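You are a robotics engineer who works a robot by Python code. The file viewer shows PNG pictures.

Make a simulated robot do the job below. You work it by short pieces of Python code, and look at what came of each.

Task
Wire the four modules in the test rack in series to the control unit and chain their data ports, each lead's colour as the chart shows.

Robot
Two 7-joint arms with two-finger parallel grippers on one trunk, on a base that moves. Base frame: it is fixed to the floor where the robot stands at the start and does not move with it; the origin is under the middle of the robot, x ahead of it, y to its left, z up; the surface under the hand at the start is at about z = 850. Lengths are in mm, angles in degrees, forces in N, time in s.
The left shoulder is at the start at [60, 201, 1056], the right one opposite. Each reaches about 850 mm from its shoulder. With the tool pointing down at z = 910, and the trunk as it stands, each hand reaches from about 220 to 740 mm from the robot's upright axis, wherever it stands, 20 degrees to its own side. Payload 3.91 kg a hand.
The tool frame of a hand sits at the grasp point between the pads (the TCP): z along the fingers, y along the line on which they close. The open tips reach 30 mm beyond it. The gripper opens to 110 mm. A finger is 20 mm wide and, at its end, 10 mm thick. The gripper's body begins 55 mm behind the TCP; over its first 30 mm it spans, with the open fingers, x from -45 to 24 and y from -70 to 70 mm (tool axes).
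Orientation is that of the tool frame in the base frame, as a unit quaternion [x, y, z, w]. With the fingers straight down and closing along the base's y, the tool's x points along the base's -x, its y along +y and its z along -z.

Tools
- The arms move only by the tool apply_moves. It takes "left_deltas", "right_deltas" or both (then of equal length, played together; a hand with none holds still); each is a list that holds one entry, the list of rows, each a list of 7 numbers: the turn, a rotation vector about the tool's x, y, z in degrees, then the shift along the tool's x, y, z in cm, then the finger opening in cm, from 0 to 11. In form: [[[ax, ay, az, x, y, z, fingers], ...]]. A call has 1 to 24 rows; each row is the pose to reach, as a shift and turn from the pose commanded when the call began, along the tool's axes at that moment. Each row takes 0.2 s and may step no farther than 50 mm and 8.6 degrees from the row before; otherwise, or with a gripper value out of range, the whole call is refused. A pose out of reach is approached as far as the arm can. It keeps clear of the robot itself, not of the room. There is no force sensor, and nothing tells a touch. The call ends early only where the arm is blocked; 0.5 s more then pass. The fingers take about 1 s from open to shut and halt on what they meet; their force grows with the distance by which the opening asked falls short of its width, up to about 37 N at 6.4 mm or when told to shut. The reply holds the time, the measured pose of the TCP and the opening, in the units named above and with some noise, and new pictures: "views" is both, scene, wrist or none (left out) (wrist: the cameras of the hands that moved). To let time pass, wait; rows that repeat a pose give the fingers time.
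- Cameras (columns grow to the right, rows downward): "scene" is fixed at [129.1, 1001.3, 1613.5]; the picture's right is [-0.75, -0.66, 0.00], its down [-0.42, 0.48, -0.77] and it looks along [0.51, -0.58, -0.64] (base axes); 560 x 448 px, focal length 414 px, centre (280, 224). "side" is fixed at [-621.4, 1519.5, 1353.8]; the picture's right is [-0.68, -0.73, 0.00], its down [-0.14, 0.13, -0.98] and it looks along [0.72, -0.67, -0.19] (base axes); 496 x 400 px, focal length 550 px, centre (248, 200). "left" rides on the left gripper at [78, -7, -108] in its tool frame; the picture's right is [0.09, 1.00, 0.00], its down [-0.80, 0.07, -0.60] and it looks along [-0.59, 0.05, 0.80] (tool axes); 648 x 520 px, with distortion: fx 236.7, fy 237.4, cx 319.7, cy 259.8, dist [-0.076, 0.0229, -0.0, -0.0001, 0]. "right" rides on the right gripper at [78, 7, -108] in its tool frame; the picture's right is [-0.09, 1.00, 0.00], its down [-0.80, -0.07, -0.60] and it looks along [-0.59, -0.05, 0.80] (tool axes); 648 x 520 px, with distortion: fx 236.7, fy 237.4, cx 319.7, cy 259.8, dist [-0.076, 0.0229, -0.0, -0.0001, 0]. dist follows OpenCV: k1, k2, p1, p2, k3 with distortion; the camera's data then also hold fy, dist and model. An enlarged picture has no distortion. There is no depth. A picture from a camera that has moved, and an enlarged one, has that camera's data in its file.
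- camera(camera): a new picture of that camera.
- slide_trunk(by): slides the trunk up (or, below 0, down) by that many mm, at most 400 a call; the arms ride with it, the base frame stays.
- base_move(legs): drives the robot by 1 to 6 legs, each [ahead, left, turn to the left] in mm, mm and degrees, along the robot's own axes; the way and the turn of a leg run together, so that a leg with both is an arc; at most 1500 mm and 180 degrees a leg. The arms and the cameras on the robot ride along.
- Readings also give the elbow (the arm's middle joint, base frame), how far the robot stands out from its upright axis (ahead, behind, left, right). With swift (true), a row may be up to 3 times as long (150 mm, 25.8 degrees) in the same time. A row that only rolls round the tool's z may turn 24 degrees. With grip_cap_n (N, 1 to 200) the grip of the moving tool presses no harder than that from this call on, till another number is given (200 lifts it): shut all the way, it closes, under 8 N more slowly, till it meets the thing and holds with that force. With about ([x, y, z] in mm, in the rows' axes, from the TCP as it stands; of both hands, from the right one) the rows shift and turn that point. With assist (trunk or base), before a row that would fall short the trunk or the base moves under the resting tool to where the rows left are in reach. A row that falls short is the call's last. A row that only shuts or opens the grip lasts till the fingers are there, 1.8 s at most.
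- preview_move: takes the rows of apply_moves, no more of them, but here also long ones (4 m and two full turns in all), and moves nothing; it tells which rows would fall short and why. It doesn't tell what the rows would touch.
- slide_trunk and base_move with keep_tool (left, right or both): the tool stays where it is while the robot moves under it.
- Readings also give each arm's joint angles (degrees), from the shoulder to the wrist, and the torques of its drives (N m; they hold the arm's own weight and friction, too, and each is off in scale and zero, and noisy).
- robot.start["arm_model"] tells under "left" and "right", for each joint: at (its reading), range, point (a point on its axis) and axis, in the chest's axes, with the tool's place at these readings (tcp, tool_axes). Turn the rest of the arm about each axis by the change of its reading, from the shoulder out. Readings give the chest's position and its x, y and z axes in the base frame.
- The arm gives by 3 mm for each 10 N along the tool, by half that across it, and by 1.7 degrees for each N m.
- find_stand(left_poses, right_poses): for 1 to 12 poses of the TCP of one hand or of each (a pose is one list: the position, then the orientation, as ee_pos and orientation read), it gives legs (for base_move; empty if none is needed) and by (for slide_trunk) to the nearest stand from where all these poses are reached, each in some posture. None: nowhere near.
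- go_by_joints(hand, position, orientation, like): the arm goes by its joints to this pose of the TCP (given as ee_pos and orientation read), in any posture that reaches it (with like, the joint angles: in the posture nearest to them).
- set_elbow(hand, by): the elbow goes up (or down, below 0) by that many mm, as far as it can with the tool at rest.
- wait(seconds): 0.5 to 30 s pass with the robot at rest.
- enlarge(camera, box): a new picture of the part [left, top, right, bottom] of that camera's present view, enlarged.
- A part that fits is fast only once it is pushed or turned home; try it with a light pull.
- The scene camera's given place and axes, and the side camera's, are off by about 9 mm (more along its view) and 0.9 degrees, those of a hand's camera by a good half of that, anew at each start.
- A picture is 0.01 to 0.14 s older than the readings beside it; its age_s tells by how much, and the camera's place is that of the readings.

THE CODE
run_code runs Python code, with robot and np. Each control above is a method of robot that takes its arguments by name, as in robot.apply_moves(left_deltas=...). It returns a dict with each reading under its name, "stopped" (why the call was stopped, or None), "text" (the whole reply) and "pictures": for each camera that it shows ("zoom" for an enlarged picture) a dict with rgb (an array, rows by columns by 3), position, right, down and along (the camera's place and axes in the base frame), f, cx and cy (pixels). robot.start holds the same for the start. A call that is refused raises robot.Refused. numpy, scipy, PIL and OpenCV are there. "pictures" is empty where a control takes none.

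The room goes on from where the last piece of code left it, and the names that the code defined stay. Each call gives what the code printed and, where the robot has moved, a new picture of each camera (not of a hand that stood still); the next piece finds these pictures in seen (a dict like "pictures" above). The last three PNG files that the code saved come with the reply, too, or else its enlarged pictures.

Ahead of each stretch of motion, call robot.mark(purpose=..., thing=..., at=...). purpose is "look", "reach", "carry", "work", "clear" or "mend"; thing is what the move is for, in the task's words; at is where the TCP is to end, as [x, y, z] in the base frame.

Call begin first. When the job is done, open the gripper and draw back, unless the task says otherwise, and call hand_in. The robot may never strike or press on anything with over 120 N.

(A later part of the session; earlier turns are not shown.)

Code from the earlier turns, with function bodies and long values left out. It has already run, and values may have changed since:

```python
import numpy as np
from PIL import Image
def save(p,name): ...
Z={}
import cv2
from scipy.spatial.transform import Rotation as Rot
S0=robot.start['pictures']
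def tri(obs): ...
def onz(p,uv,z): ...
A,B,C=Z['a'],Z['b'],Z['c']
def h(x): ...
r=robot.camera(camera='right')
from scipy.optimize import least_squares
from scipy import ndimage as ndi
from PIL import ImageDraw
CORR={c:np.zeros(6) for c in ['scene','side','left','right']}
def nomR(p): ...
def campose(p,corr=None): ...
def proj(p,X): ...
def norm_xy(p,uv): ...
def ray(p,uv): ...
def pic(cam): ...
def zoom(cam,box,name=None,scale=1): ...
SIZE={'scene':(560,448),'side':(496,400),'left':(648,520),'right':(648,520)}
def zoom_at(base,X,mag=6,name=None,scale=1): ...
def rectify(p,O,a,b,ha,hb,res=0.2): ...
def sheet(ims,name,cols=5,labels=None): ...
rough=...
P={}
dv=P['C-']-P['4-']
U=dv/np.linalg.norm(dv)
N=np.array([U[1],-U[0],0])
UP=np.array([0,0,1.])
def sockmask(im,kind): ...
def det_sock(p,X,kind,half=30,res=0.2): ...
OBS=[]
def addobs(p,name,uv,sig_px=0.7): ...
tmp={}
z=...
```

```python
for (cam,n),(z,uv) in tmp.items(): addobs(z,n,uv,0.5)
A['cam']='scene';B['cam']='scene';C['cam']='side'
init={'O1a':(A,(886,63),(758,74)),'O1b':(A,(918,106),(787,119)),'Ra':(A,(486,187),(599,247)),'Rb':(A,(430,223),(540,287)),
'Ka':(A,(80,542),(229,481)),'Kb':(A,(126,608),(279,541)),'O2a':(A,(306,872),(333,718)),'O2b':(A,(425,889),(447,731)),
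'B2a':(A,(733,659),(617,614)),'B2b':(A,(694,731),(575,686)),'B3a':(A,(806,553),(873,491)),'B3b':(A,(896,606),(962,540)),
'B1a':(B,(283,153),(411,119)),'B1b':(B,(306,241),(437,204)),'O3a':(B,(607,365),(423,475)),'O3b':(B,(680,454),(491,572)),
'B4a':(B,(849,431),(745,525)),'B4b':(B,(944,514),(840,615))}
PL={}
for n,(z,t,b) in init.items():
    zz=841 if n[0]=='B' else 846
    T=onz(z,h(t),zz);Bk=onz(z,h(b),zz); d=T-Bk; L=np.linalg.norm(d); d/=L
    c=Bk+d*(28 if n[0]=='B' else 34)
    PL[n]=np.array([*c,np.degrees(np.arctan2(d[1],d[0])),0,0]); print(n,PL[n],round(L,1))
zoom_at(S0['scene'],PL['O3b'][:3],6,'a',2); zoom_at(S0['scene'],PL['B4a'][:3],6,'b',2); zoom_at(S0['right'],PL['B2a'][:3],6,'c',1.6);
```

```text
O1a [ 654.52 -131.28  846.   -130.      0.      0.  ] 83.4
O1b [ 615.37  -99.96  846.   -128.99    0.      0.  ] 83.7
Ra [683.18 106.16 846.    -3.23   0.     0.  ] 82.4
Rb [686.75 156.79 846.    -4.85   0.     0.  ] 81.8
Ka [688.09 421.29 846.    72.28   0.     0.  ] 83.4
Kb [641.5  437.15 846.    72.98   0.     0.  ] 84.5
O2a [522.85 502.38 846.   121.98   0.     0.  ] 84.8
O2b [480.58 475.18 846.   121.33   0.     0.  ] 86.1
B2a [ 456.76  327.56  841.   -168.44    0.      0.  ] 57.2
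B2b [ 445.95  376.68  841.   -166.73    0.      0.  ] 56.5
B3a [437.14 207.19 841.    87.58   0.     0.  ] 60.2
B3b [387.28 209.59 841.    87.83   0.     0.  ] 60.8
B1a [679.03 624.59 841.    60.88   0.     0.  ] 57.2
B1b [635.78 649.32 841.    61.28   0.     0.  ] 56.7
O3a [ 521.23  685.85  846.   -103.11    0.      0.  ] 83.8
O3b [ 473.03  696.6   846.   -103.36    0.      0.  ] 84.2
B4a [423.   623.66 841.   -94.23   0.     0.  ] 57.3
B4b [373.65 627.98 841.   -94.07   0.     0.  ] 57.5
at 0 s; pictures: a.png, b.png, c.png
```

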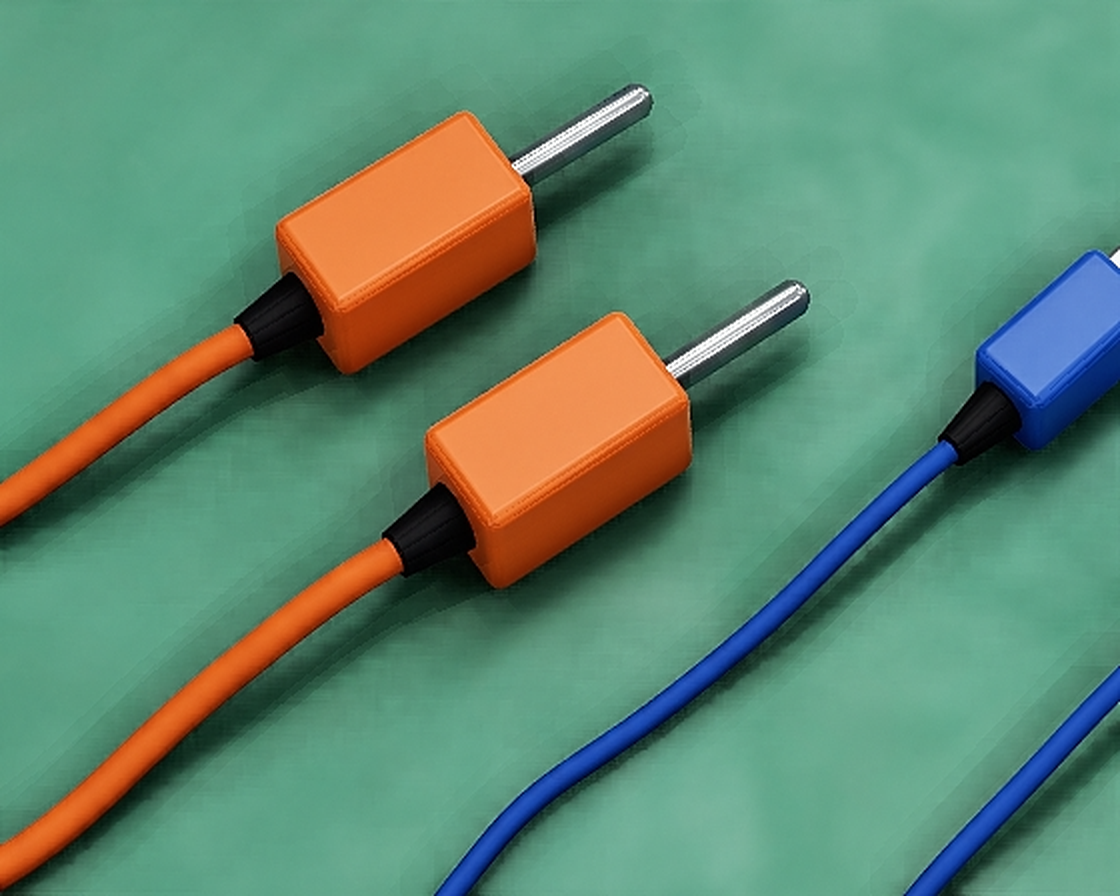

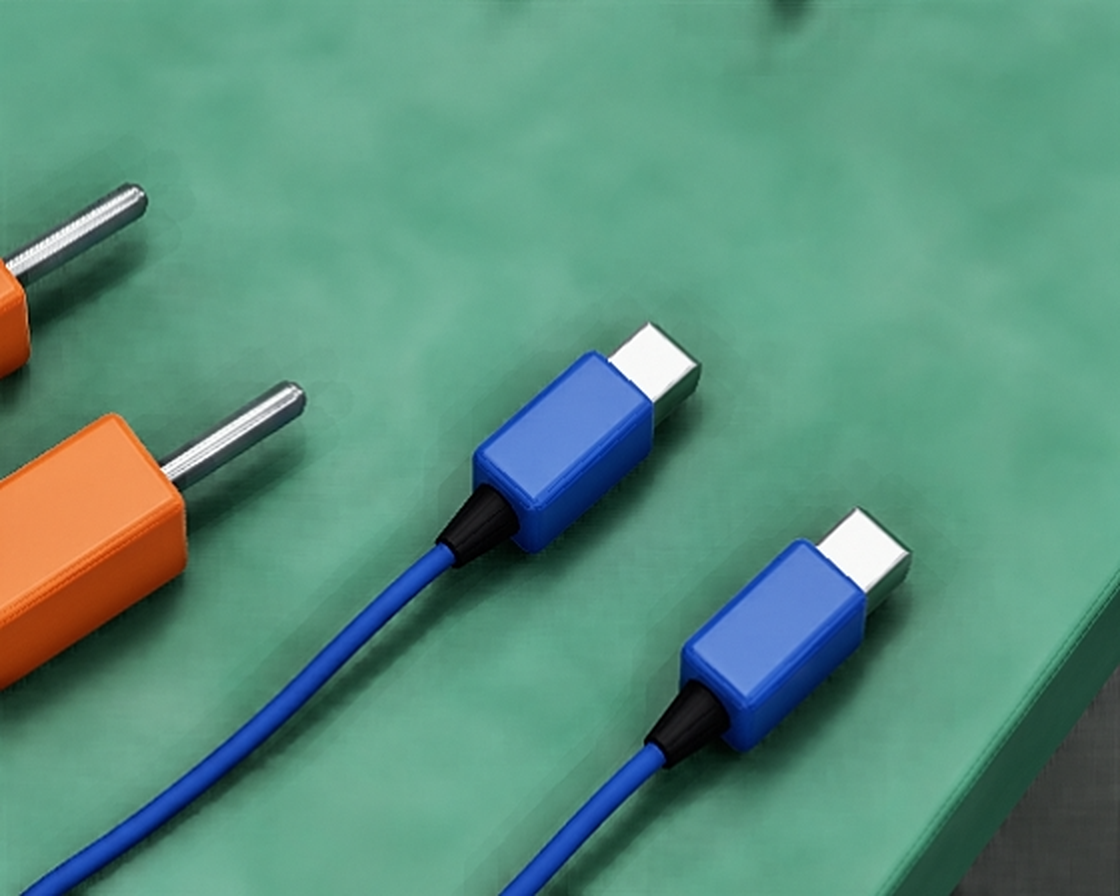

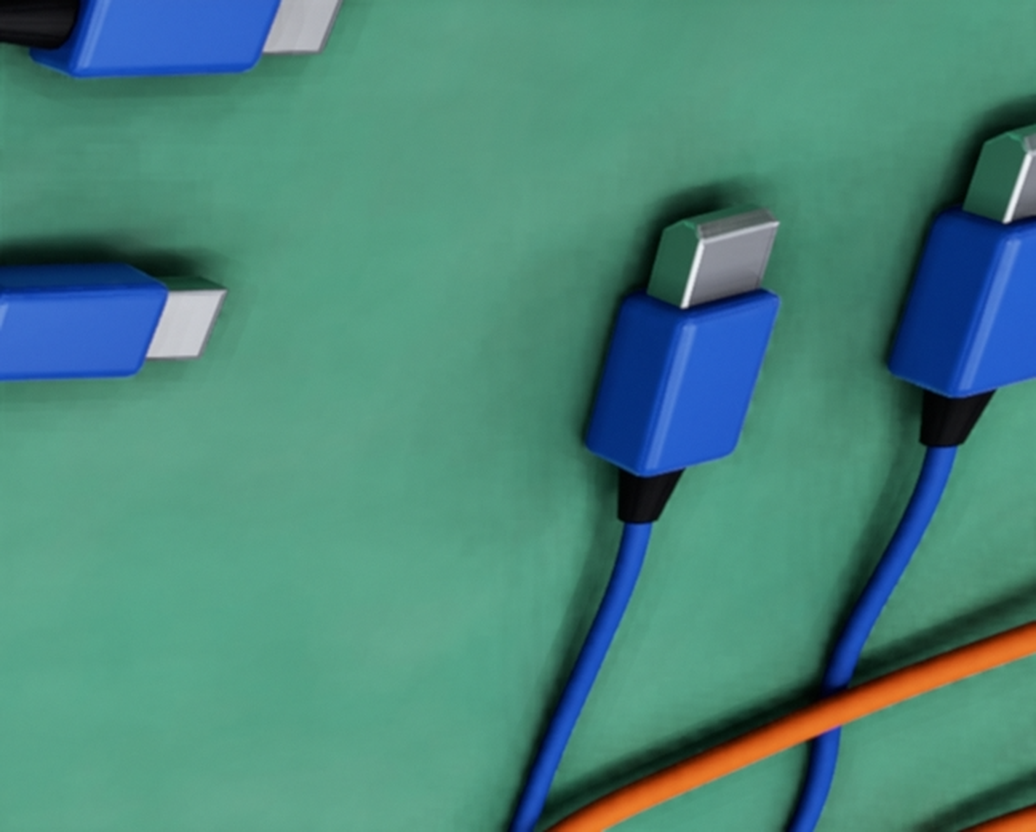

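```python
from scipy.spatial import ConvexHull
DIM={'P':np.array([40,22,22.]),'D':np.array([30,16,14.])}; RAD={'P':1.8,'D':1.5}
def kind(n): return 'D' if n[0]=='B' else 'P'
def plugR(q): return Rot.from_euler('ZYX',q[3:6],degrees=True).as_matrix()
SG=np.array([[i,j,k] for i in(-1,1) for j in(-1,1) for k in(-1,1)],float)
def verts(q,dim,r): return q[:3]+(SG*(dim/2-r))@plugR(q).T
def score(rgb,col):
    f=rgb.astype(np.float32); R,G,B=f[...,0],f[...,1],f[...,2]
    if col in 'OR': return (R-G)/(R+G+B+40)
    if col=='B': return (B-np.maximum(G,R))/(R+G+B+40)
    return -(G-R)/(R+G+B+60)*1.2-(R+G+B)/765*0.35
def edges(p,q,dim,r,col,rng=3.0,thr=None,step=1.2):
    if 'sc'+col not in p: p['sc'+col]=ndi.gaussian_filter(score(p['rgb'],col),0.8)
    S=p['sc'+col]; V=verts(q,dim,r); uv=proj(p,V); R,o=campose(p)
    pxmm=p['f']/((q[:3]-o)@R[:,2]); hv=ConvexHull(uv).vertices; cen=uv.mean(0); out=[]
    thr=thr or (0.04 if col=='K' else 0.12)
    for i,j in zip(hv,np.roll(hv,-1)):
        if np.abs(SG[i]-SG[j]).sum()!=2: continue
        e=uv[j]-uv[i]; L=np.linalg.norm(e)
        if L<2*pxmm: continue
        nn=np.array([e[1],-e[0]])/L
        if nn@(uv[i]-cen)<0: nn=-nn
        for t in np.linspace(0.08,0.92,max(3,int(L/pxmm/step))):
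            c=uv[i]+t*e+nn*r*pxmm; s=np.arange(-rng*pxmm-3,rng*pxmm+3,0.25); pts=c+s[:,None]*nn
            if pts.min()<1 or pts[:,0].max()>S.shape[1]-1 or pts[:,1].max()>S.shape[0]-1: continue
            v=ndi.map_coordinates(S,[pts[:,1]-0.5,pts[:,0]-0.5],order=1)
            w=10; g=v[:-2*w]-v[2*w:]; k=np.argmax(g)
            if g[k]<thr or k==0 or k==len(g)-1: continue
            seg=v[k:k+2*w+1]; mid=(seg[0]+seg[-1])/2; kk=np.nonzero(seg<mid)[0][0]
            fr=(seg[kk-1]-mid)/(seg[kk-1]-seg[kk]); sp=s[k+kk-1]+0.25*fr
            out.append((i,j,*(c+sp*nn)))
    return np.array(out).reshape(-1,4)
def edge_res(p,E,q,dim,r,shift=(0,0),corr=None):
    if len(E)==0: return np.zeros(0)
    R,o=campose(p,corr); V=verts(q,dim,r); a=V[E[:,0].astype(int)]; b=V[E[:,1].astype(int)]
    d=np.column_stack([(E[:,2]-shift[0]-p['cx'])/p['f'],(E[:,3]-shift[1]-p['cy'])/p['f'],np.ones(len(E))])@R.T
    n=np.cross(d,b-a); n/=np.linalg.norm(n,axis=1)[:,None]
    n*=np.sign(np.einsum('ij,ij->i',n,a-q[:3]))[:,None]
    return np.einsum('ij,ij->i',n,o-a)-r
def blob_shift(p,q,col,dim):
    S=score(p['rgb'],col); m=S>({'K':-0.12}.get(col,0.1)); R,o=campose(p); pxmm=p['f']/((q[:3]-o)@R[:,2])
    m=ndi.binary_opening(ndi.binary_closing(m,iterations=2),iterations=max(1,int(4*pxmm)))
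    lab,k=ndi.label(m); c=proj(p,q[:3])
    if k==0: return np.zeros(2)
    cs=np.array(ndi.center_of_mass(m,lab,range(1,k+1)))[:,::-1]+0.5
    return cs[np.argmin(np.linalg.norm(cs-c,axis=1))]-c
def draw_plug(p,q,dim,E=None,half=45,size=260,extra=None):
    R,o=campose(p); pxmm=p['f']/((q[:3]-o)@R[:,2]); c=proj(p,q[:3]); s=size/(2*half*pxmm)
    M=np.array([[s,0,size/2-s*c[0]+0.5*s-0.5],[0,s,size/2-s*c[1]+0.5*s-0.5]]); im=cv2.warpAffine(p['rgb'],M,(size,size),flags=cv2.INTER_CUBIC)
    T=lambda uv:((np.array(uv)-c)*s+size/2-0.5)
    V=T(proj(p,verts(q,dim,0)))
    for i in range(8):
        for j in range(i):
            if np.abs(SG[i]-SG[j]).sum()==2: cv2.line(im,tuple((V[i]*16).astype(int)),tuple((V[j]*16).astype(int)),(255,255,255),1,cv2.LINE_AA,4)
    if E is not None:
        for e in E: cv2.circle(im,tuple((T(e[2:])*16).astype(int)),16,(255,255,0),-1,cv2.LINE_AA,4)
    if extra is not None:
        for X in extra: cv2.drawMarker(im,tuple(np.round(T(proj(p,X))).astype(int)),(255,0,255),cv2.MARKER_CROSS,9,1)
    return im
vis={'scene':list(PL),'side':list(PL),'right':['O1a','O1b','B3a','B3b','B2a','B2b','O2a','O2b','B1a','Ka','Kb'],'left':['B2a','B2b','O2a','O2b','B4b']}
PV={}
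for cam in vis:
    for n in vis[cam]:
        z=zoom_at(S0[cam],PL[n][:3],6 if cam in('scene','side') else 5); PV[cam,n]=z
def shifted(p,s):
    q=dict(p); q['cx']=p['cx']+s[0]; q['cy']=p['cy']+s[1]; return q
SH={}
for (cam,n),z in PV.items():
    SH[cam,n]=blob_shift(z,PL[n],n[0],DIM[kind(n)]) if n[0]!='K' else np.zeros(2); print(cam,n,SH[cam,n])
```

```text
scene O1a [15.08 26.07]
scene O1b [-17.72 -22.22]
scene Ra [-0.    1.55]
scene Rb [0.17 1.14]
scene Ka [0. 0.]
scene Kb [0. 0.]
scene O2a [-0.02  2.57]
scene O2b [-2.02  2.81]
scene B2a [-1.11  0.51]
scene B2b [-1.99  0.83]
scene B3a [ 1.96 -1.4 ]
scene B3b [ 0.97 -1.35]
scene B1a [-0.57  1.4 ]
scene B1b [-0.1   1.28]
scene O3a [0.15 1.04]
scene O3b [-0.23  1.24]
scene B4a [ 3.23 -0.27]
scene B4b [ 2.82 -0.44]
side O1a [ 3.58 21.5 ]
side O1b [-14.86   2.39]
side Ra [-30.87  17.4 ]
side Rb [32.16  3.88]
side Ka [0. 0.]
side Kb [0. 0.]
side O2a [10.9   0.95]
side O2b [ 8.14 -0.05]
side B2a [-28.06  13.55]
side B2b [ 22.91 -12.05]
side B3a [2.05 2.22]
side B3b [0.17 1.27]
side B1a [17.02 17.18]
side B1b [  7.41 -14.65]
side O3a [36.11 18.12]
side O3b [ -9.86 -15.41]
side B4a [48.53 11.6 ]
side B4b [12.66 -5.96]
right O1a [ 59.14 -13.74]
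right O1b [ 6.65 57.03]
right B3a [100.33 -28.04]
right B3b [111.54 -33.47]
right B2a [ 86.36 -20.94]
right B2b [-74.93  22.03]
right O2a [-43.49  32.18]
right O2b [-40.93  36.25]
right B1a [ 17.76 -27.35]
right Ka [0. 0.]
right Kb [0. 0.]
left B2a [50.35 16.73]
left B2b [54.71 17.2 ]
left O2a [56.78  8.05]
left O2b [59.22  8.01]
left B4b [89.93  0.99]
at 0 s; pictures: 105_zoom.png, 106_zoom.png, 107_zoom.png
```

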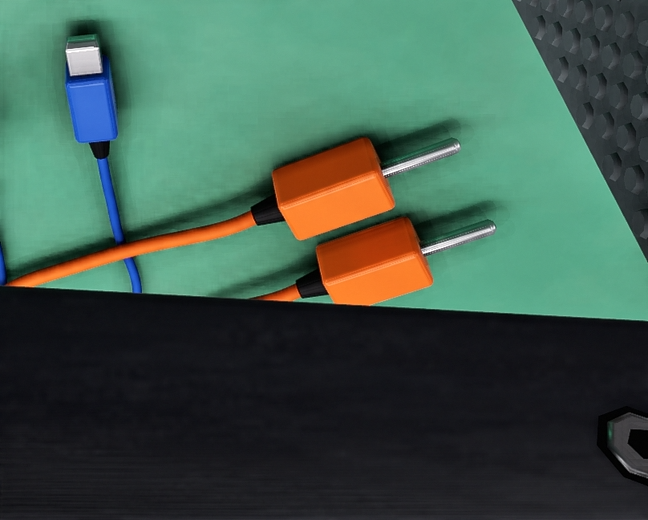

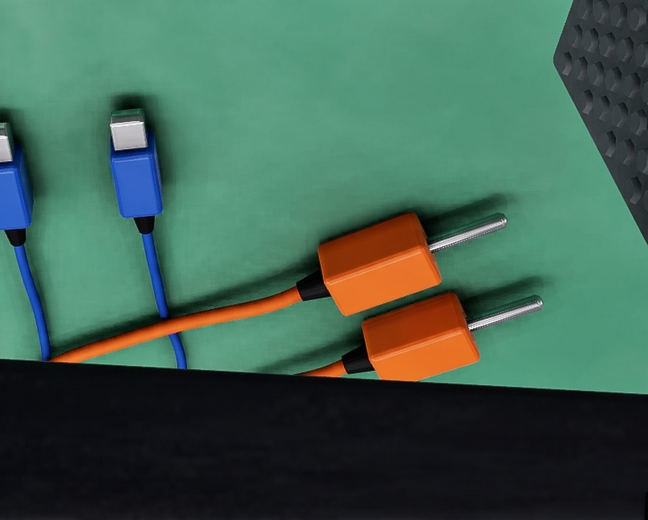

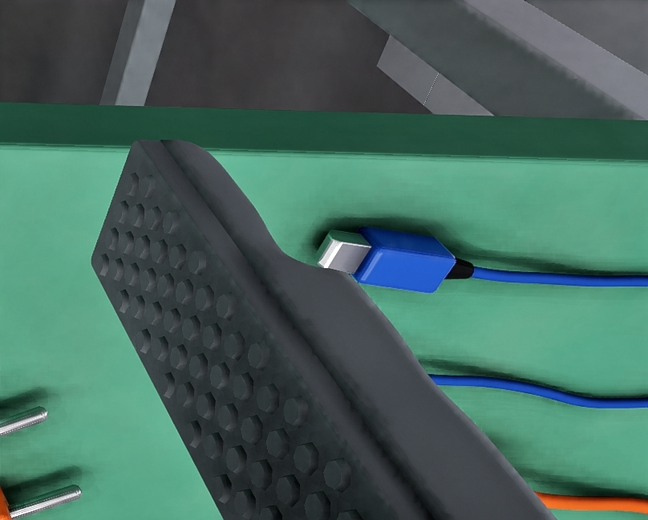

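```python
CAMS=['scene','side','left','right']
PRI={'scene':[0.7]*3+[6,6,9],'side':[0.7]*3+[6,6,9],'left':[0.4]*3+[3.5,3.5,5],'right':[0.4]*3+[3.5,3.5,5]}
RACK=np.array([755,724,897,3.3,198.,52,66])  # control centre x,y, lower row z, yaw, pitch, half spacing, row gap
def sock(n,rk=None):
    rk=RACK if rk is None else rk
    i='C1234'.index(n[0]); a=np.radians(rk[3]); u=np.array([-np.sin(a),np.cos(a),0])
    s={'+':1,'I':1,'-':-1,'O':-1,'D':-1}[n[1]]
    if n[0]=='C' and n[1] in '+-': s=-s
    return np.array([rk[0],rk[1],rk[2]+(rk[6] if n[1] in 'IOD' else 0)])+u*(-i*rk[4]+s*rk[5])
def pt_res(ob,X,corr):
    R,o=campose(ob['p'],corr); Y=(X-o)@R; return (Y[:2]/Y[2]-ob['xy'])/ob['sig']
bz={'position':np.array([299.4,12.9,1213.6]),'right':np.array([0.0873,0.9961,-0.0012]),'down':np.array([0.8019,-0.0696,0.5934]),'along':np.array([0.5911,-0.0528,-0.8049]),'f':960.1,'cx':-777.5,'cy':-85.5,'cam':'right'}
coarse=[]
def mk(p,n,uv,s): return dict(p=p,name=n,xy=norm_xy(p,uv),sig=s/p['f'])
for n,uv in {'1-':(232,205),'1+':(448,187),'1O':(356,326),'1I':(599,308)}.items(): coarse.append(mk(bz,n,uv,1.5))
good={'scene':[n for n in PL if n[0]!='K' and n[:2]!='O1'],'side':['O2a','O2b','B3a','B3b','B4b'],'right':['B3a','B3b','B2a'],'left':['B2a','B2b','O2a','O2b','B4b']}
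for cam in good:
    for n in good[cam]:
        z=PV[cam,n]; coarse.append(mk(z,n,proj(z,PL[n][:3])+SH[cam,n],3))
names=list(PL); TZ=835.
def f(x):
    cs={c:x[6*i:6*i+6] for i,c in enumerate(CAMS)}; rk=x[24:31]; tz=x[31]; xy=x[32:].reshape(-1,2)
    r=[cs[c]/np.array(PRI[c]) for c in CAMS]
    for ob in OBS+coarse:
        n=ob['name']
        X=np.array([*xy[names.index(n)],tz+DIM[kind(n)][2]/2]) if n in PL else sock(n,rk)
        r.append(pt_res(ob,X,cs[ob['p']['cam']]))
    r.append((xy-np.array([PL[n][:2] for n in names])).ravel()/100)
    return np.concatenate(r)
x0=np.concatenate([np.zeros(24),RACK,[TZ],np.array([PL[n][:2] for n in names]).ravel()])
s=least_squares(f,x0,loss='soft_l1',x_scale='jac'); x=s.x
print(x[:24].reshape(4,6),x[24:32]); r=f(x); print(np.abs(r[24:24+76]).max(),r[24:100].std(),r[100:100+2*len(coarse)].reshape(-1,2).T)
cov=np.linalg.inv(s.jac.T@s.jac); print(np.sqrt(np.diag(cov))[:32])
old={n:proj(PV['scene',n],PL[n][:3]) for n in names}
for i,c in enumerate(CAMS): CORR[c]=x[6*i:6*i+6].copy()
RACK=x[24:31].copy(); TZ=x[31]
for i,n in enumerate(names):
    if n in good['scene']: PL[n][:3]=[*x[32+2*i:34+2*i],TZ+DIM[kind(n)][2]/2]
    else: PL[n][:3]=onz(PV['scene',n],old[n],TZ+11)
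```

```text
[[-0.49 -0.37  0.11  8.09 -4.18 -1.01]
 [ 0.39 -0.06  0.09 -3.85  0.29 -1.43]
 [-0.12 -0.09  0.21  0.13 -1.07  7.57]
 [-0.13  0.68 -0.1   0.13  0.88 -2.24]] [733.71 734.47 916.25   2.88 190.98  50.26  65.31 852.99]
0.4578813148164183 0.14031666970882548 [[ 0.54 -0.37  0.01  0.05  0.    0.    1.08  1.06  0.16 -0.28  0.02 -0.04 -0.   -0.   -0.   -0.   -0.   -0.08 -0.17 -0.14 -0.58 -0.57 -0.22 -0.47 -0.53  1.07
  -0.3   0.28  0.54  0.54 -1.49]
 [-0.25  0.16 -0.21  0.12 -0.01 -0.01 -0.17 -0.28 -0.99 -1.02  0.78  1.   -0.   -0.   -0.   -0.   -0.    1.42 -0.1   0.07 -0.12 -0.05 -0.   -0.16 -0.17  0.87
  -0.89 -0.87  1.07  0.87 -0.05]]
[0.08 0.19 0.16 4.44 3.39 4.81 0.1  0.22 0.11 6.15 4.03 7.56 0.36 0.35 0.32 2.85 2.99 5.83 0.3  0.28 0.24 3.02 3.11 4.63 5.08 3.91 4.55 0.23 1.05 0.28 0.37
 4.41]
at 0 s; pictures: none, as the robot has not moved
```

```python
OBS.extend(coarse[:4])
for ob in OBS[-4:]: ob['sig']=1.0/ob['p']['f']
def joint(rng):
    global RACK,TZ
    EE={k:edges(z,PL[k[1]],DIM[kind(k[1])],RAD[kind(k[1])],k[1][0],rng=rng) for k,z in PV.items()}
    def f(x,split=False):
        cs={c:x[6*i:6*i+6] for i,c in enumerate(CAMS)}; rk=x[24:31]; tz=x[31]; dm={'P':x[32:35],'D':x[35:38]}; rd={'P':x[38],'D':x[39]}; xy=x[40:].reshape(-1,3)
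        r=[cs[c]/np.array(PRI[c]) for c in CAMS]
        for ob in OBS: r.append(pt_res(ob,sock(ob['name'],rk),cs[ob['p']['cam']]))
        for (cam,n),E in EE.items():
            v=xy[names.index(n)]; k=kind(n); q=np.array([v[0],v[1],tz+dm[k][2]/2,v[2],0,0])
            r.append(edge_res(PV[cam,n],E,q,dm[k],rd[k],corr=cs[cam])/(0.35 if n[0]!='K' else 0.8))
        return np.concatenate(r)
    x0=np.concatenate([*[CORR[c] for c in CAMS],RACK,[TZ],DIM['P'],DIM['D'],[RAD['P'],RAD['D']],np.array([PL[n][[0,1,3]] for n in names]).ravel()])
    s=least_squares(f,x0,loss='cauchy',f_scale=1.5,x_scale='jac',max_nfev=25); x=s.x
    for i,c in enumerate(CAMS): CORR[c]=x[6*i:6*i+6].copy()
    RACK=x[24:31].copy(); TZ=x[31]; DIM['P']=x[32:35].copy(); DIM['D']=x[35:38].copy(); RAD['P']=x[38]; RAD['D']=x[39]
    for i,n in enumerate(names):
        v=x[40+3*i:43+3*i]; PL[n]=np.array([v[0],v[1],TZ+DIM[kind(n)][2]/2,v[2],0,0])
    print(x[:24].reshape(4,6),x[24:40]); return EE
EE=joint(3.5); EE=joint(2)
for n in names: print(n,PL[n])
ks=list(PV); sheet([draw_plug(PV[k],PL[k[1]],DIM[kind(k[1])],EE[k],half=36,size=190) for k in ks],'a',8,ks)
```

```text
[[ -0.53   0.09   0.48  68.79  19.81 569.86]
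 [  0.32   0.46   0.17  23.39  32.54 983.54]
 [ -0.35  -0.82   0.75   2.65  92.39 228.62]
 [ -0.05   0.28   0.43 243.51   0.91 173.37]] [599.24 530.12 955.31   2.27  75.87  19.96  25.97 929.58  15.86   8.68   8.69  11.75   6.33   6.23   0.83   0.86]
[[  -0.51   -0.31    0.14   73.3    32.62  751.06]
 [   0.32   -0.03    0.05   20.06   44.27 1302.57]
 [  -0.25   -0.08    0.26   17.5   133.1   307.2 ]
 [  -0.02    0.58    0.01  341.08    9.21  235.97]] [562.52 482.5  969.08   2.81  37.98   9.99  13.   956.2    7.88   4.34   4.36   5.85   3.22   3.18   0.41   0.55]
O1a [ 543.04  318.32  958.38 -128.83    0.      0.  ]
O1b [ 535.64  324.35  958.38 -129.4     0.      0.  ]
Ra [548.2  363.42 958.38  -4.63   0.     0.  ]
Rb [548.92 373.11 958.38  -6.58   0.     0.  ]
Ka [549.77 423.49 958.38  69.97   0.     0.  ]
Kb [540.76 426.65 958.38  70.87   0.     0.  ]
O2a [517.65 439.4  958.38 122.11   0.     0.  ]
O2b [509.55 434.27 958.38 122.11   0.     0.  ]
B2a [ 504.92  405.89  957.79 -168.5     0.      0.  ]
B2b [ 502.88  415.3   957.79 -167.75    0.      0.  ]
B3a [500.97 383.18 957.79  87.22   0.     0.  ]
B3b [491.39 383.71 957.79  87.16   0.     0.  ]
B1a [547.98 463.16 957.79  61.36   0.     0.  ]
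B1b [539.57 467.91 957.79  62.04   0.     0.  ]
O3a [ 517.62  474.68  958.38 -103.5     0.      0.  ]
O3b [ 508.26  476.78  958.38 -103.13    0.      0.  ]
B4a [498.25 462.65 957.79 -95.01   0.     0.  ]
B4b [488.69 463.5  957.79 -95.22   0.     0.  ]
at 0 s; pictures: a.png
```

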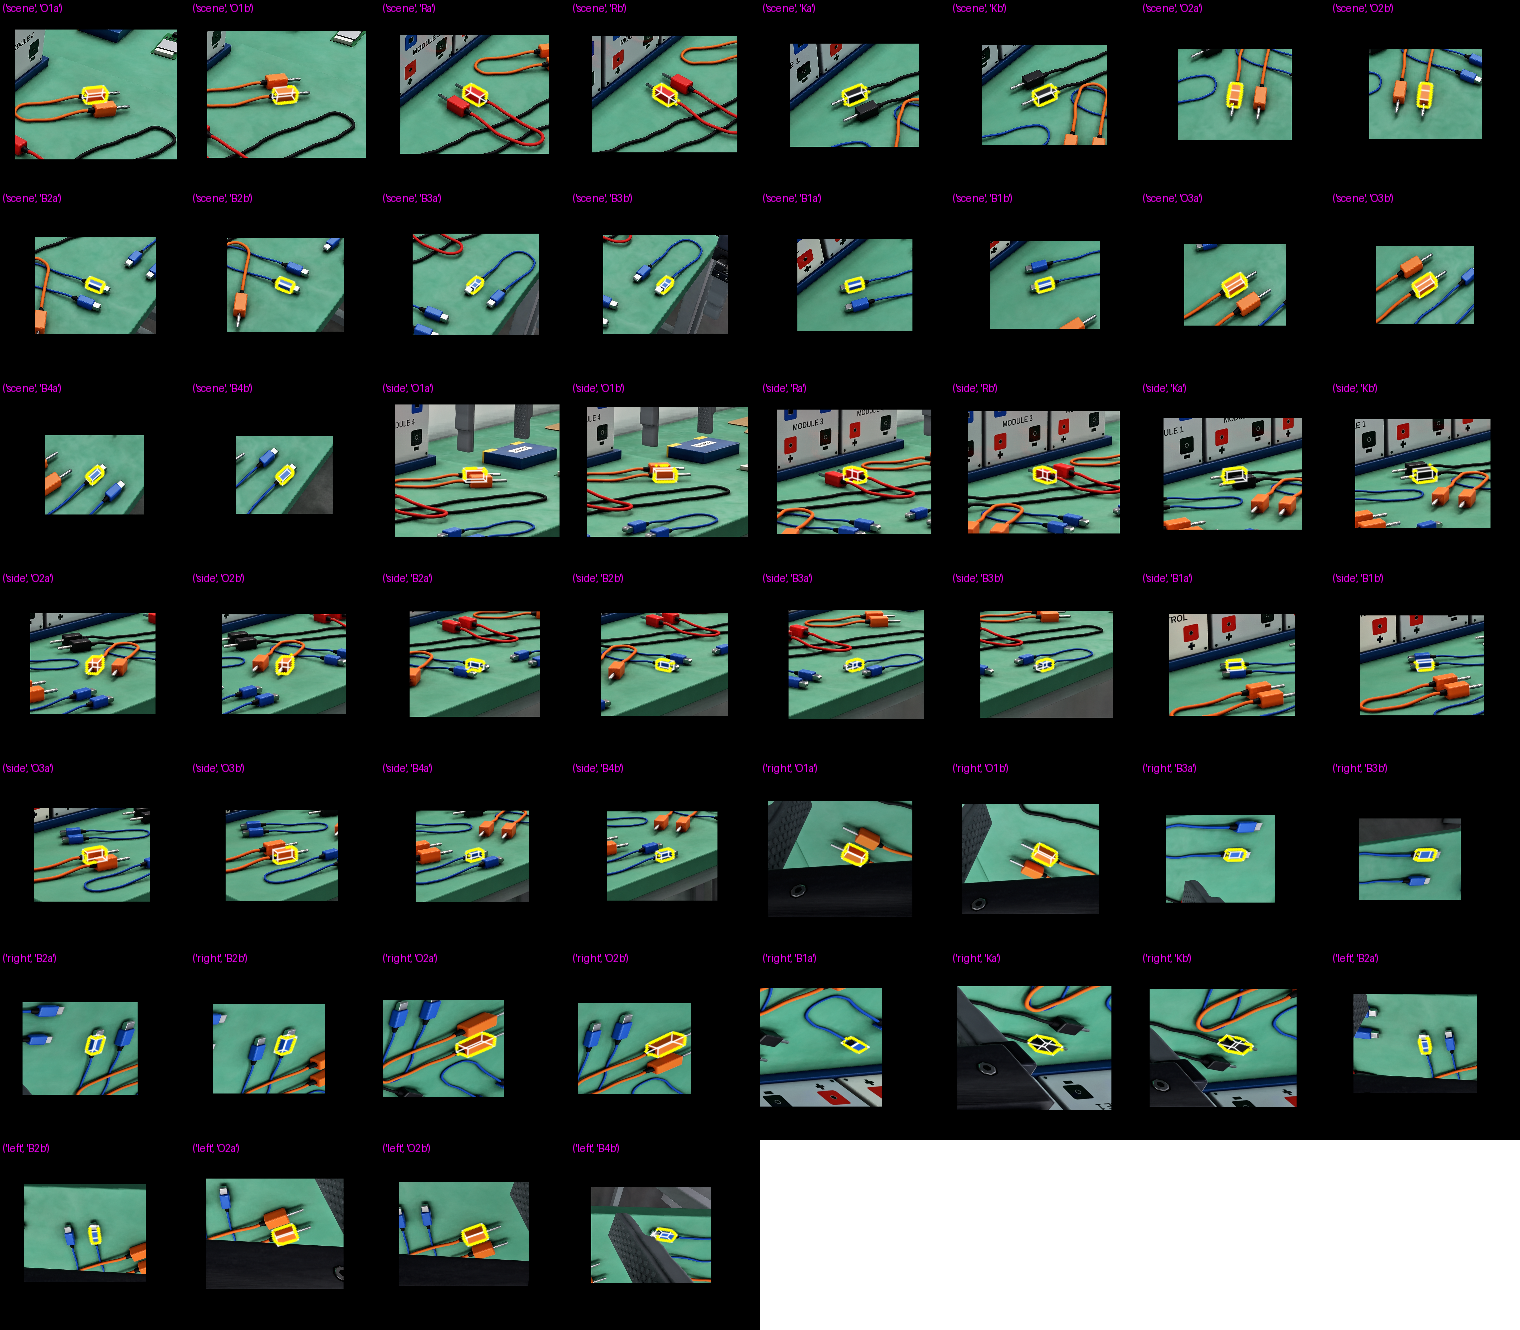

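```python
CORR.update({'scene':np.array([-0.49,-0.37,0.11,8.09,-4.18,-1.01]),'side':np.array([0.39,-0.06,0.09,-3.85,0.29,-1.43]),'left':np.array([-0.12,-0.09,0.21,0.13,-1.07,7.57]),'right':np.array([-0.13,0.68,-0.1,0.13,0.88,-2.24])})
RACK=np.array([733.71,734.47,916.25,2.88,190.98,50.26,65.31]); 
k=190.98/37.98
for n in names:
    PL[n][0]=733.71+(PL[n][0]-562.52)*k; PL[n][1]=734.47+(PL[n][1]-482.5)*k; PL[n][2]=852+(8 if n[0]=='B' else 11)
TZ=852.; DIM={'P':np.array([40,22,22.]),'D':np.array([30,16,16.])}; RAD={'P':2.,'D':2.}
def rob(r,c=2.0): return np.sign(r)*c*np.sqrt(np.log1p((r/c)**2))
def joint(rng):
    global RACK,TZ
    EE={k:edges(z,PL[k[1]],DIM[kind(k[1])],RAD[kind(k[1])],k[1][0],rng=rng) for k,z in PV.items()}
    def f(x):
        cs={c:x[6*i:6*i+6] for i,c in enumerate(CAMS)}; rk=x[24:31]; tz=x[31]; dm={'P':x[32:35],'D':x[35:38]}; rd={'P':x[38],'D':x[39]}; xy=x[40:].reshape(-1,3)
        r=[cs[c]/np.array(PRI[c]) for c in CAMS]+[[(rk[4]-190)/0.1]]
        for ob in OBS: r.append(rob(pt_res(ob,sock(ob['name'],rk),cs[ob['p']['cam']])*2))
        for (cam,n),E in EE.items():
            v=xy[names.index(n)]; k=kind(n); q=np.array([v[0],v[1],tz+dm[k][2]/2,v[2],0,0])
            r.append(rob(edge_res(PV[cam,n],E,q,dm[k],rd[k],corr=cs[cam])*190/rk[4]/(0.35 if n[0]!='K' else 0.8),1.0)*0.5)
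        return np.concatenate(r)
    x0=np.concatenate([*[CORR[c] for c in CAMS],RACK,[TZ],DIM['P'],DIM['D'],[RAD['P'],RAD['D']],np.array([PL[n][[0,1,3]] for n in names]).ravel()])
    s=least_squares(f,x0,x_scale='jac',max_nfev=25); x=s.x
    for i,c in enumerate(CAMS): CORR[c]=x[6*i:6*i+6].copy()
    RACK=x[24:31].copy(); TZ=x[31]; DIM['P']=x[32:35].copy(); DIM['D']=x[35:38].copy(); RAD['P']=x[38]; RAD['D']=x[39]
    for i,n in enumerate(names):
        v=x[40+3*i:43+3*i]; PL[n]=np.array([v[0],v[1],TZ+DIM[kind(n)][2]/2,v[2],0,0])
    print(x[:24].reshape(4,6),x[24:40]); return EE
EE=joint(3.5); EE=joint(2)
for n in names: print(n,PL[n])
ks=list(PV); sheet([draw_plug(PV[k],PL[k[1]],DIM[kind(k[1])],EE[k],half=36,size=190) for k in ks],'a',8,ks)
```

```text
[[-0.51 -0.3   0.15 10.63 -6.08  2.69]
 [ 0.36 -0.03  0.09 -1.07 -2.71  5.  ]
 [-0.21 -0.41  0.36  1.29 -1.15  7.11]
 [-0.08  0.58  0.01  2.57  0.43 -2.98]] [730.77 730.22 918.54   2.8  190.02  50.    65.01 853.9   39.76  21.83  21.84  29.63  15.84  15.67   2.14   2.16]
[[-0.51 -0.3   0.14 10.53 -6.19  2.64]
 [ 0.36 -0.03  0.09 -1.06 -2.74  4.95]
 [-0.24 -0.4   0.37  1.25 -1.25  7.11]
 [-0.09  0.59  0.01  2.62  0.48 -2.95]] [730.86 730.28 918.64   2.8  190.02  50.    65.01 853.95  39.8   21.84  21.87  29.73  15.84  15.69   2.18   2.16]
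O1a [ 633.46  -90.94  864.89 -128.77    0.      0.  ]
O1b [ 596.38  -60.79  864.89 -129.05    0.      0.  ]
Ra [659.12 134.4  864.89  -4.67   0.     0.  ]
Rb [662.96 182.64 864.89  -5.86   0.     0.  ]
Ka [667.19 435.21 864.89  70.22   0.     0.  ]
Kb [622.04 451.48 864.89  70.91   0.     0.  ]
O2a [506.49 514.63 864.89 122.19   0.     0.  ]
O2b [465.85 489.1  864.89 122.05   0.     0.  ]
B2a [ 442.19  346.77  861.8  -168.82    0.      0.  ]
B2b [ 432.08  393.99  861.8  -167.71    0.      0.  ]
B3a [423.12 233.07 861.8   87.04   0.     0.  ]
B3b [375.21 235.71 861.8   87.01   0.     0.  ]
B1a [658.29 633.64 861.8   60.92   0.     0.  ]
B1b [616.26 657.06 861.8   61.1    0.     0.  ]
O3a [ 506.46  691.62  864.89 -102.73    0.      0.  ]
O3b [ 459.59  702.09  864.89 -102.6     0.      0.  ]
B4a [409.49 631.51 861.8  -94.64   0.     0.  ]
B4b [361.68 635.67 861.8  -94.9    0.     0.  ]
at 0 s; pictures: a.png
```

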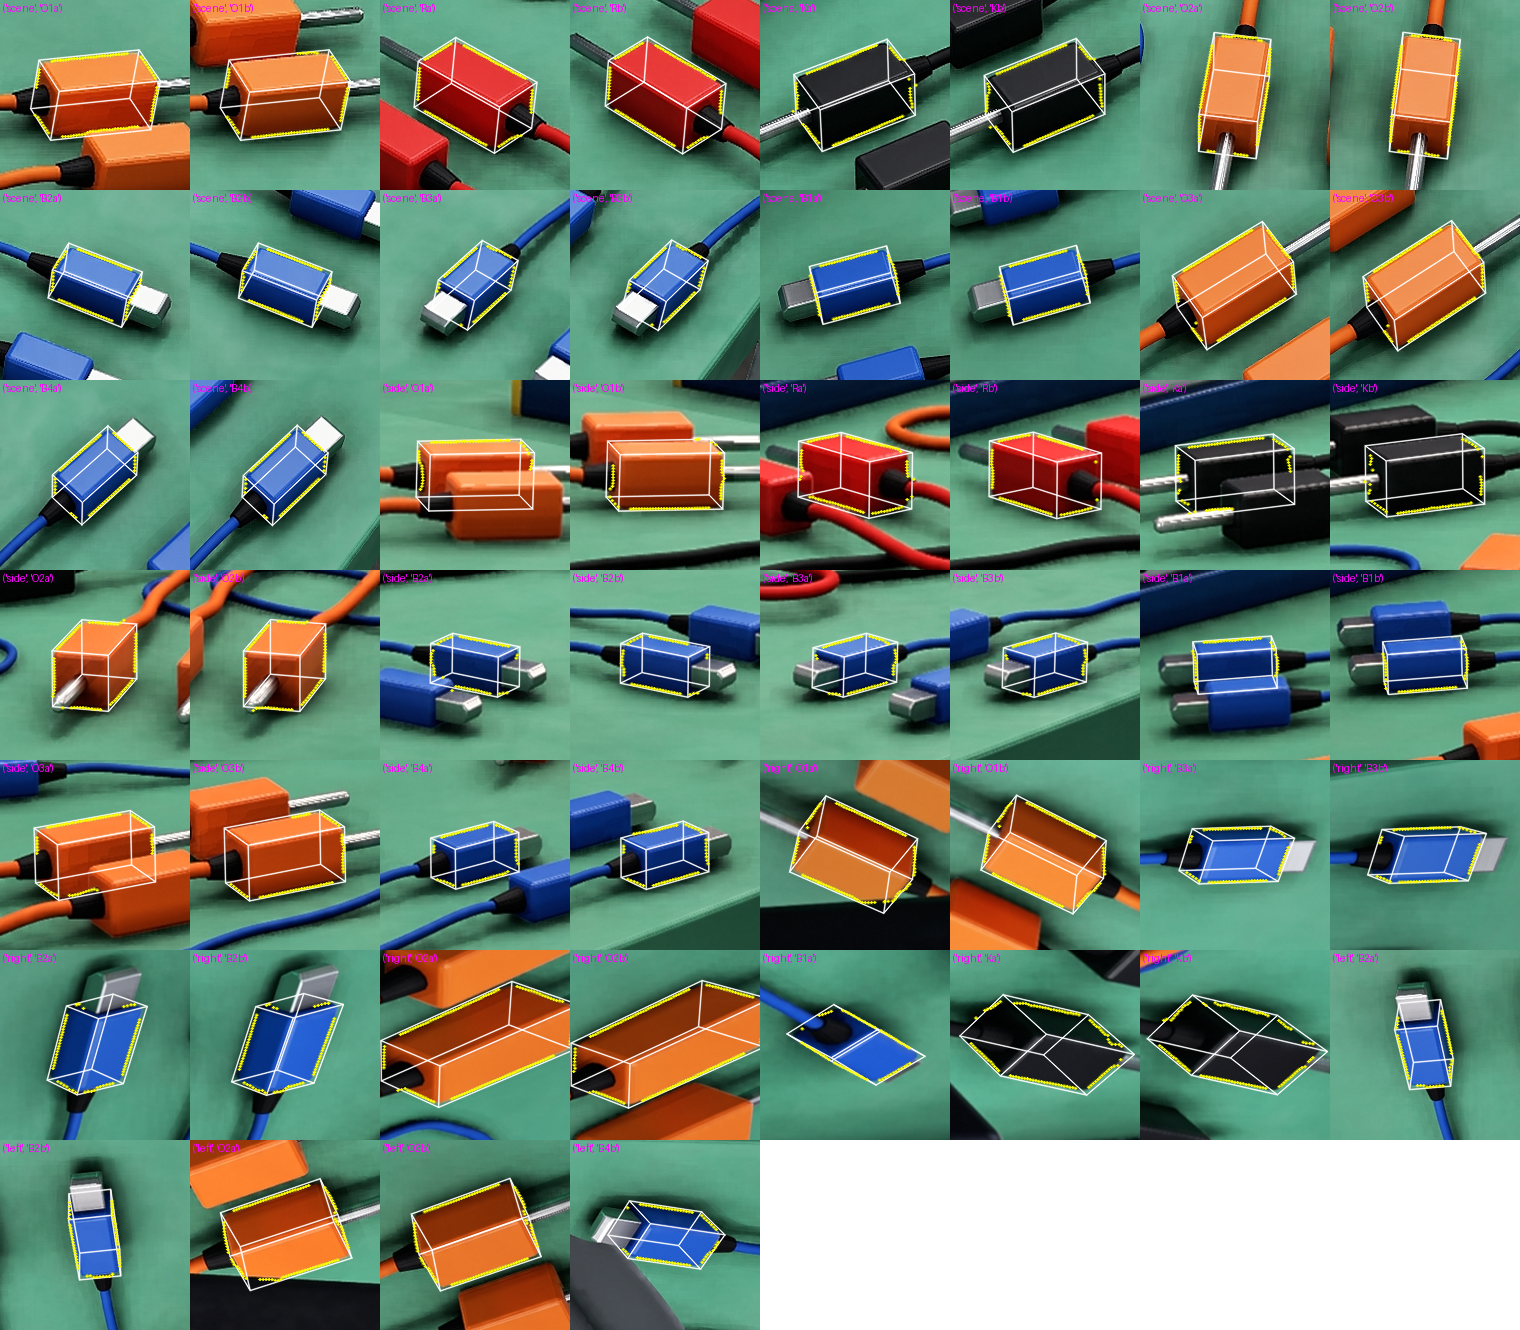

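```python
DIM={'P':np.array([39.85,21.85,21.85]),'D':np.array([29.8,15.8,15.8])}; RAD={'P':2.15,'D':2.15}
ST=robot.start
def toolpose(st,hand): return Rot.from_quat(st[hand+'_orientation']).as_matrix(),np.array(st[hand+'_ee_pos'],float)
def overlay(p,lines,name=None,scale=2,col=(255,0,255)):
    im=cv2.resize(p['rgb'],None,fx=scale,fy=scale,interpolation=cv2.INTER_CUBIC)
    for L in lines:
        uv=proj(p,np.array(L,float))*scale-0.5
        if len(uv)==1: cv2.drawMarker(im,tuple(np.round(uv[0]).astype(int)),col,cv2.MARKER_CROSS,11,1)
        else: cv2.polylines(im,[(uv*16).astype(np.int32)],False,col,1,cv2.LINE_AA,4)
    if name: Image.fromarray(im).save(name+'.png')
    return im
def finger_lines(R,o,w):
    out=[]
    for s in(-1,1):
        y0,y1=s*w/2,s*(w/2+10)
        out.append([[10,y0,-30],[10,y0,30],[-10,y0,30],[-10,y0,-30]]); out.append([[10,y0,30],[10,y1,30],[-10,y1,30],[-10,y0,30]])
    return [o+np.array(L)@R.T for L in out]
ims=[]
for hand in ['left','right']:
    R,o=toolpose(ST,hand); w=ST[hand+'_width']
    for s_ in(-1,1):
        z=zoom_at(S0[hand],o+R@[0,s_*55,15],5); ims.append(overlay(z,finger_lines(R,o,w),scale=1))
sheet(ims,'a',2)
ims=[]
for hand in ['left','right']:
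    R,o=toolpose(ST,hand); w=ST[hand+'_width']
    for cam in ['scene','side']:
        z=zoom_at(S0[cam],o+R@[0,0,-10],5); ims.append(overlay(z,finger_lines(R,o,w),scale=1.3))
sheet(ims,'b',2)
R,o=toolpose(ST,'left'); zoom_at(S0['side'],o+R@[0,0,-120],3,'c',2);
```

```text
at 0 s; pictures: a.png, b.png, c.png
```

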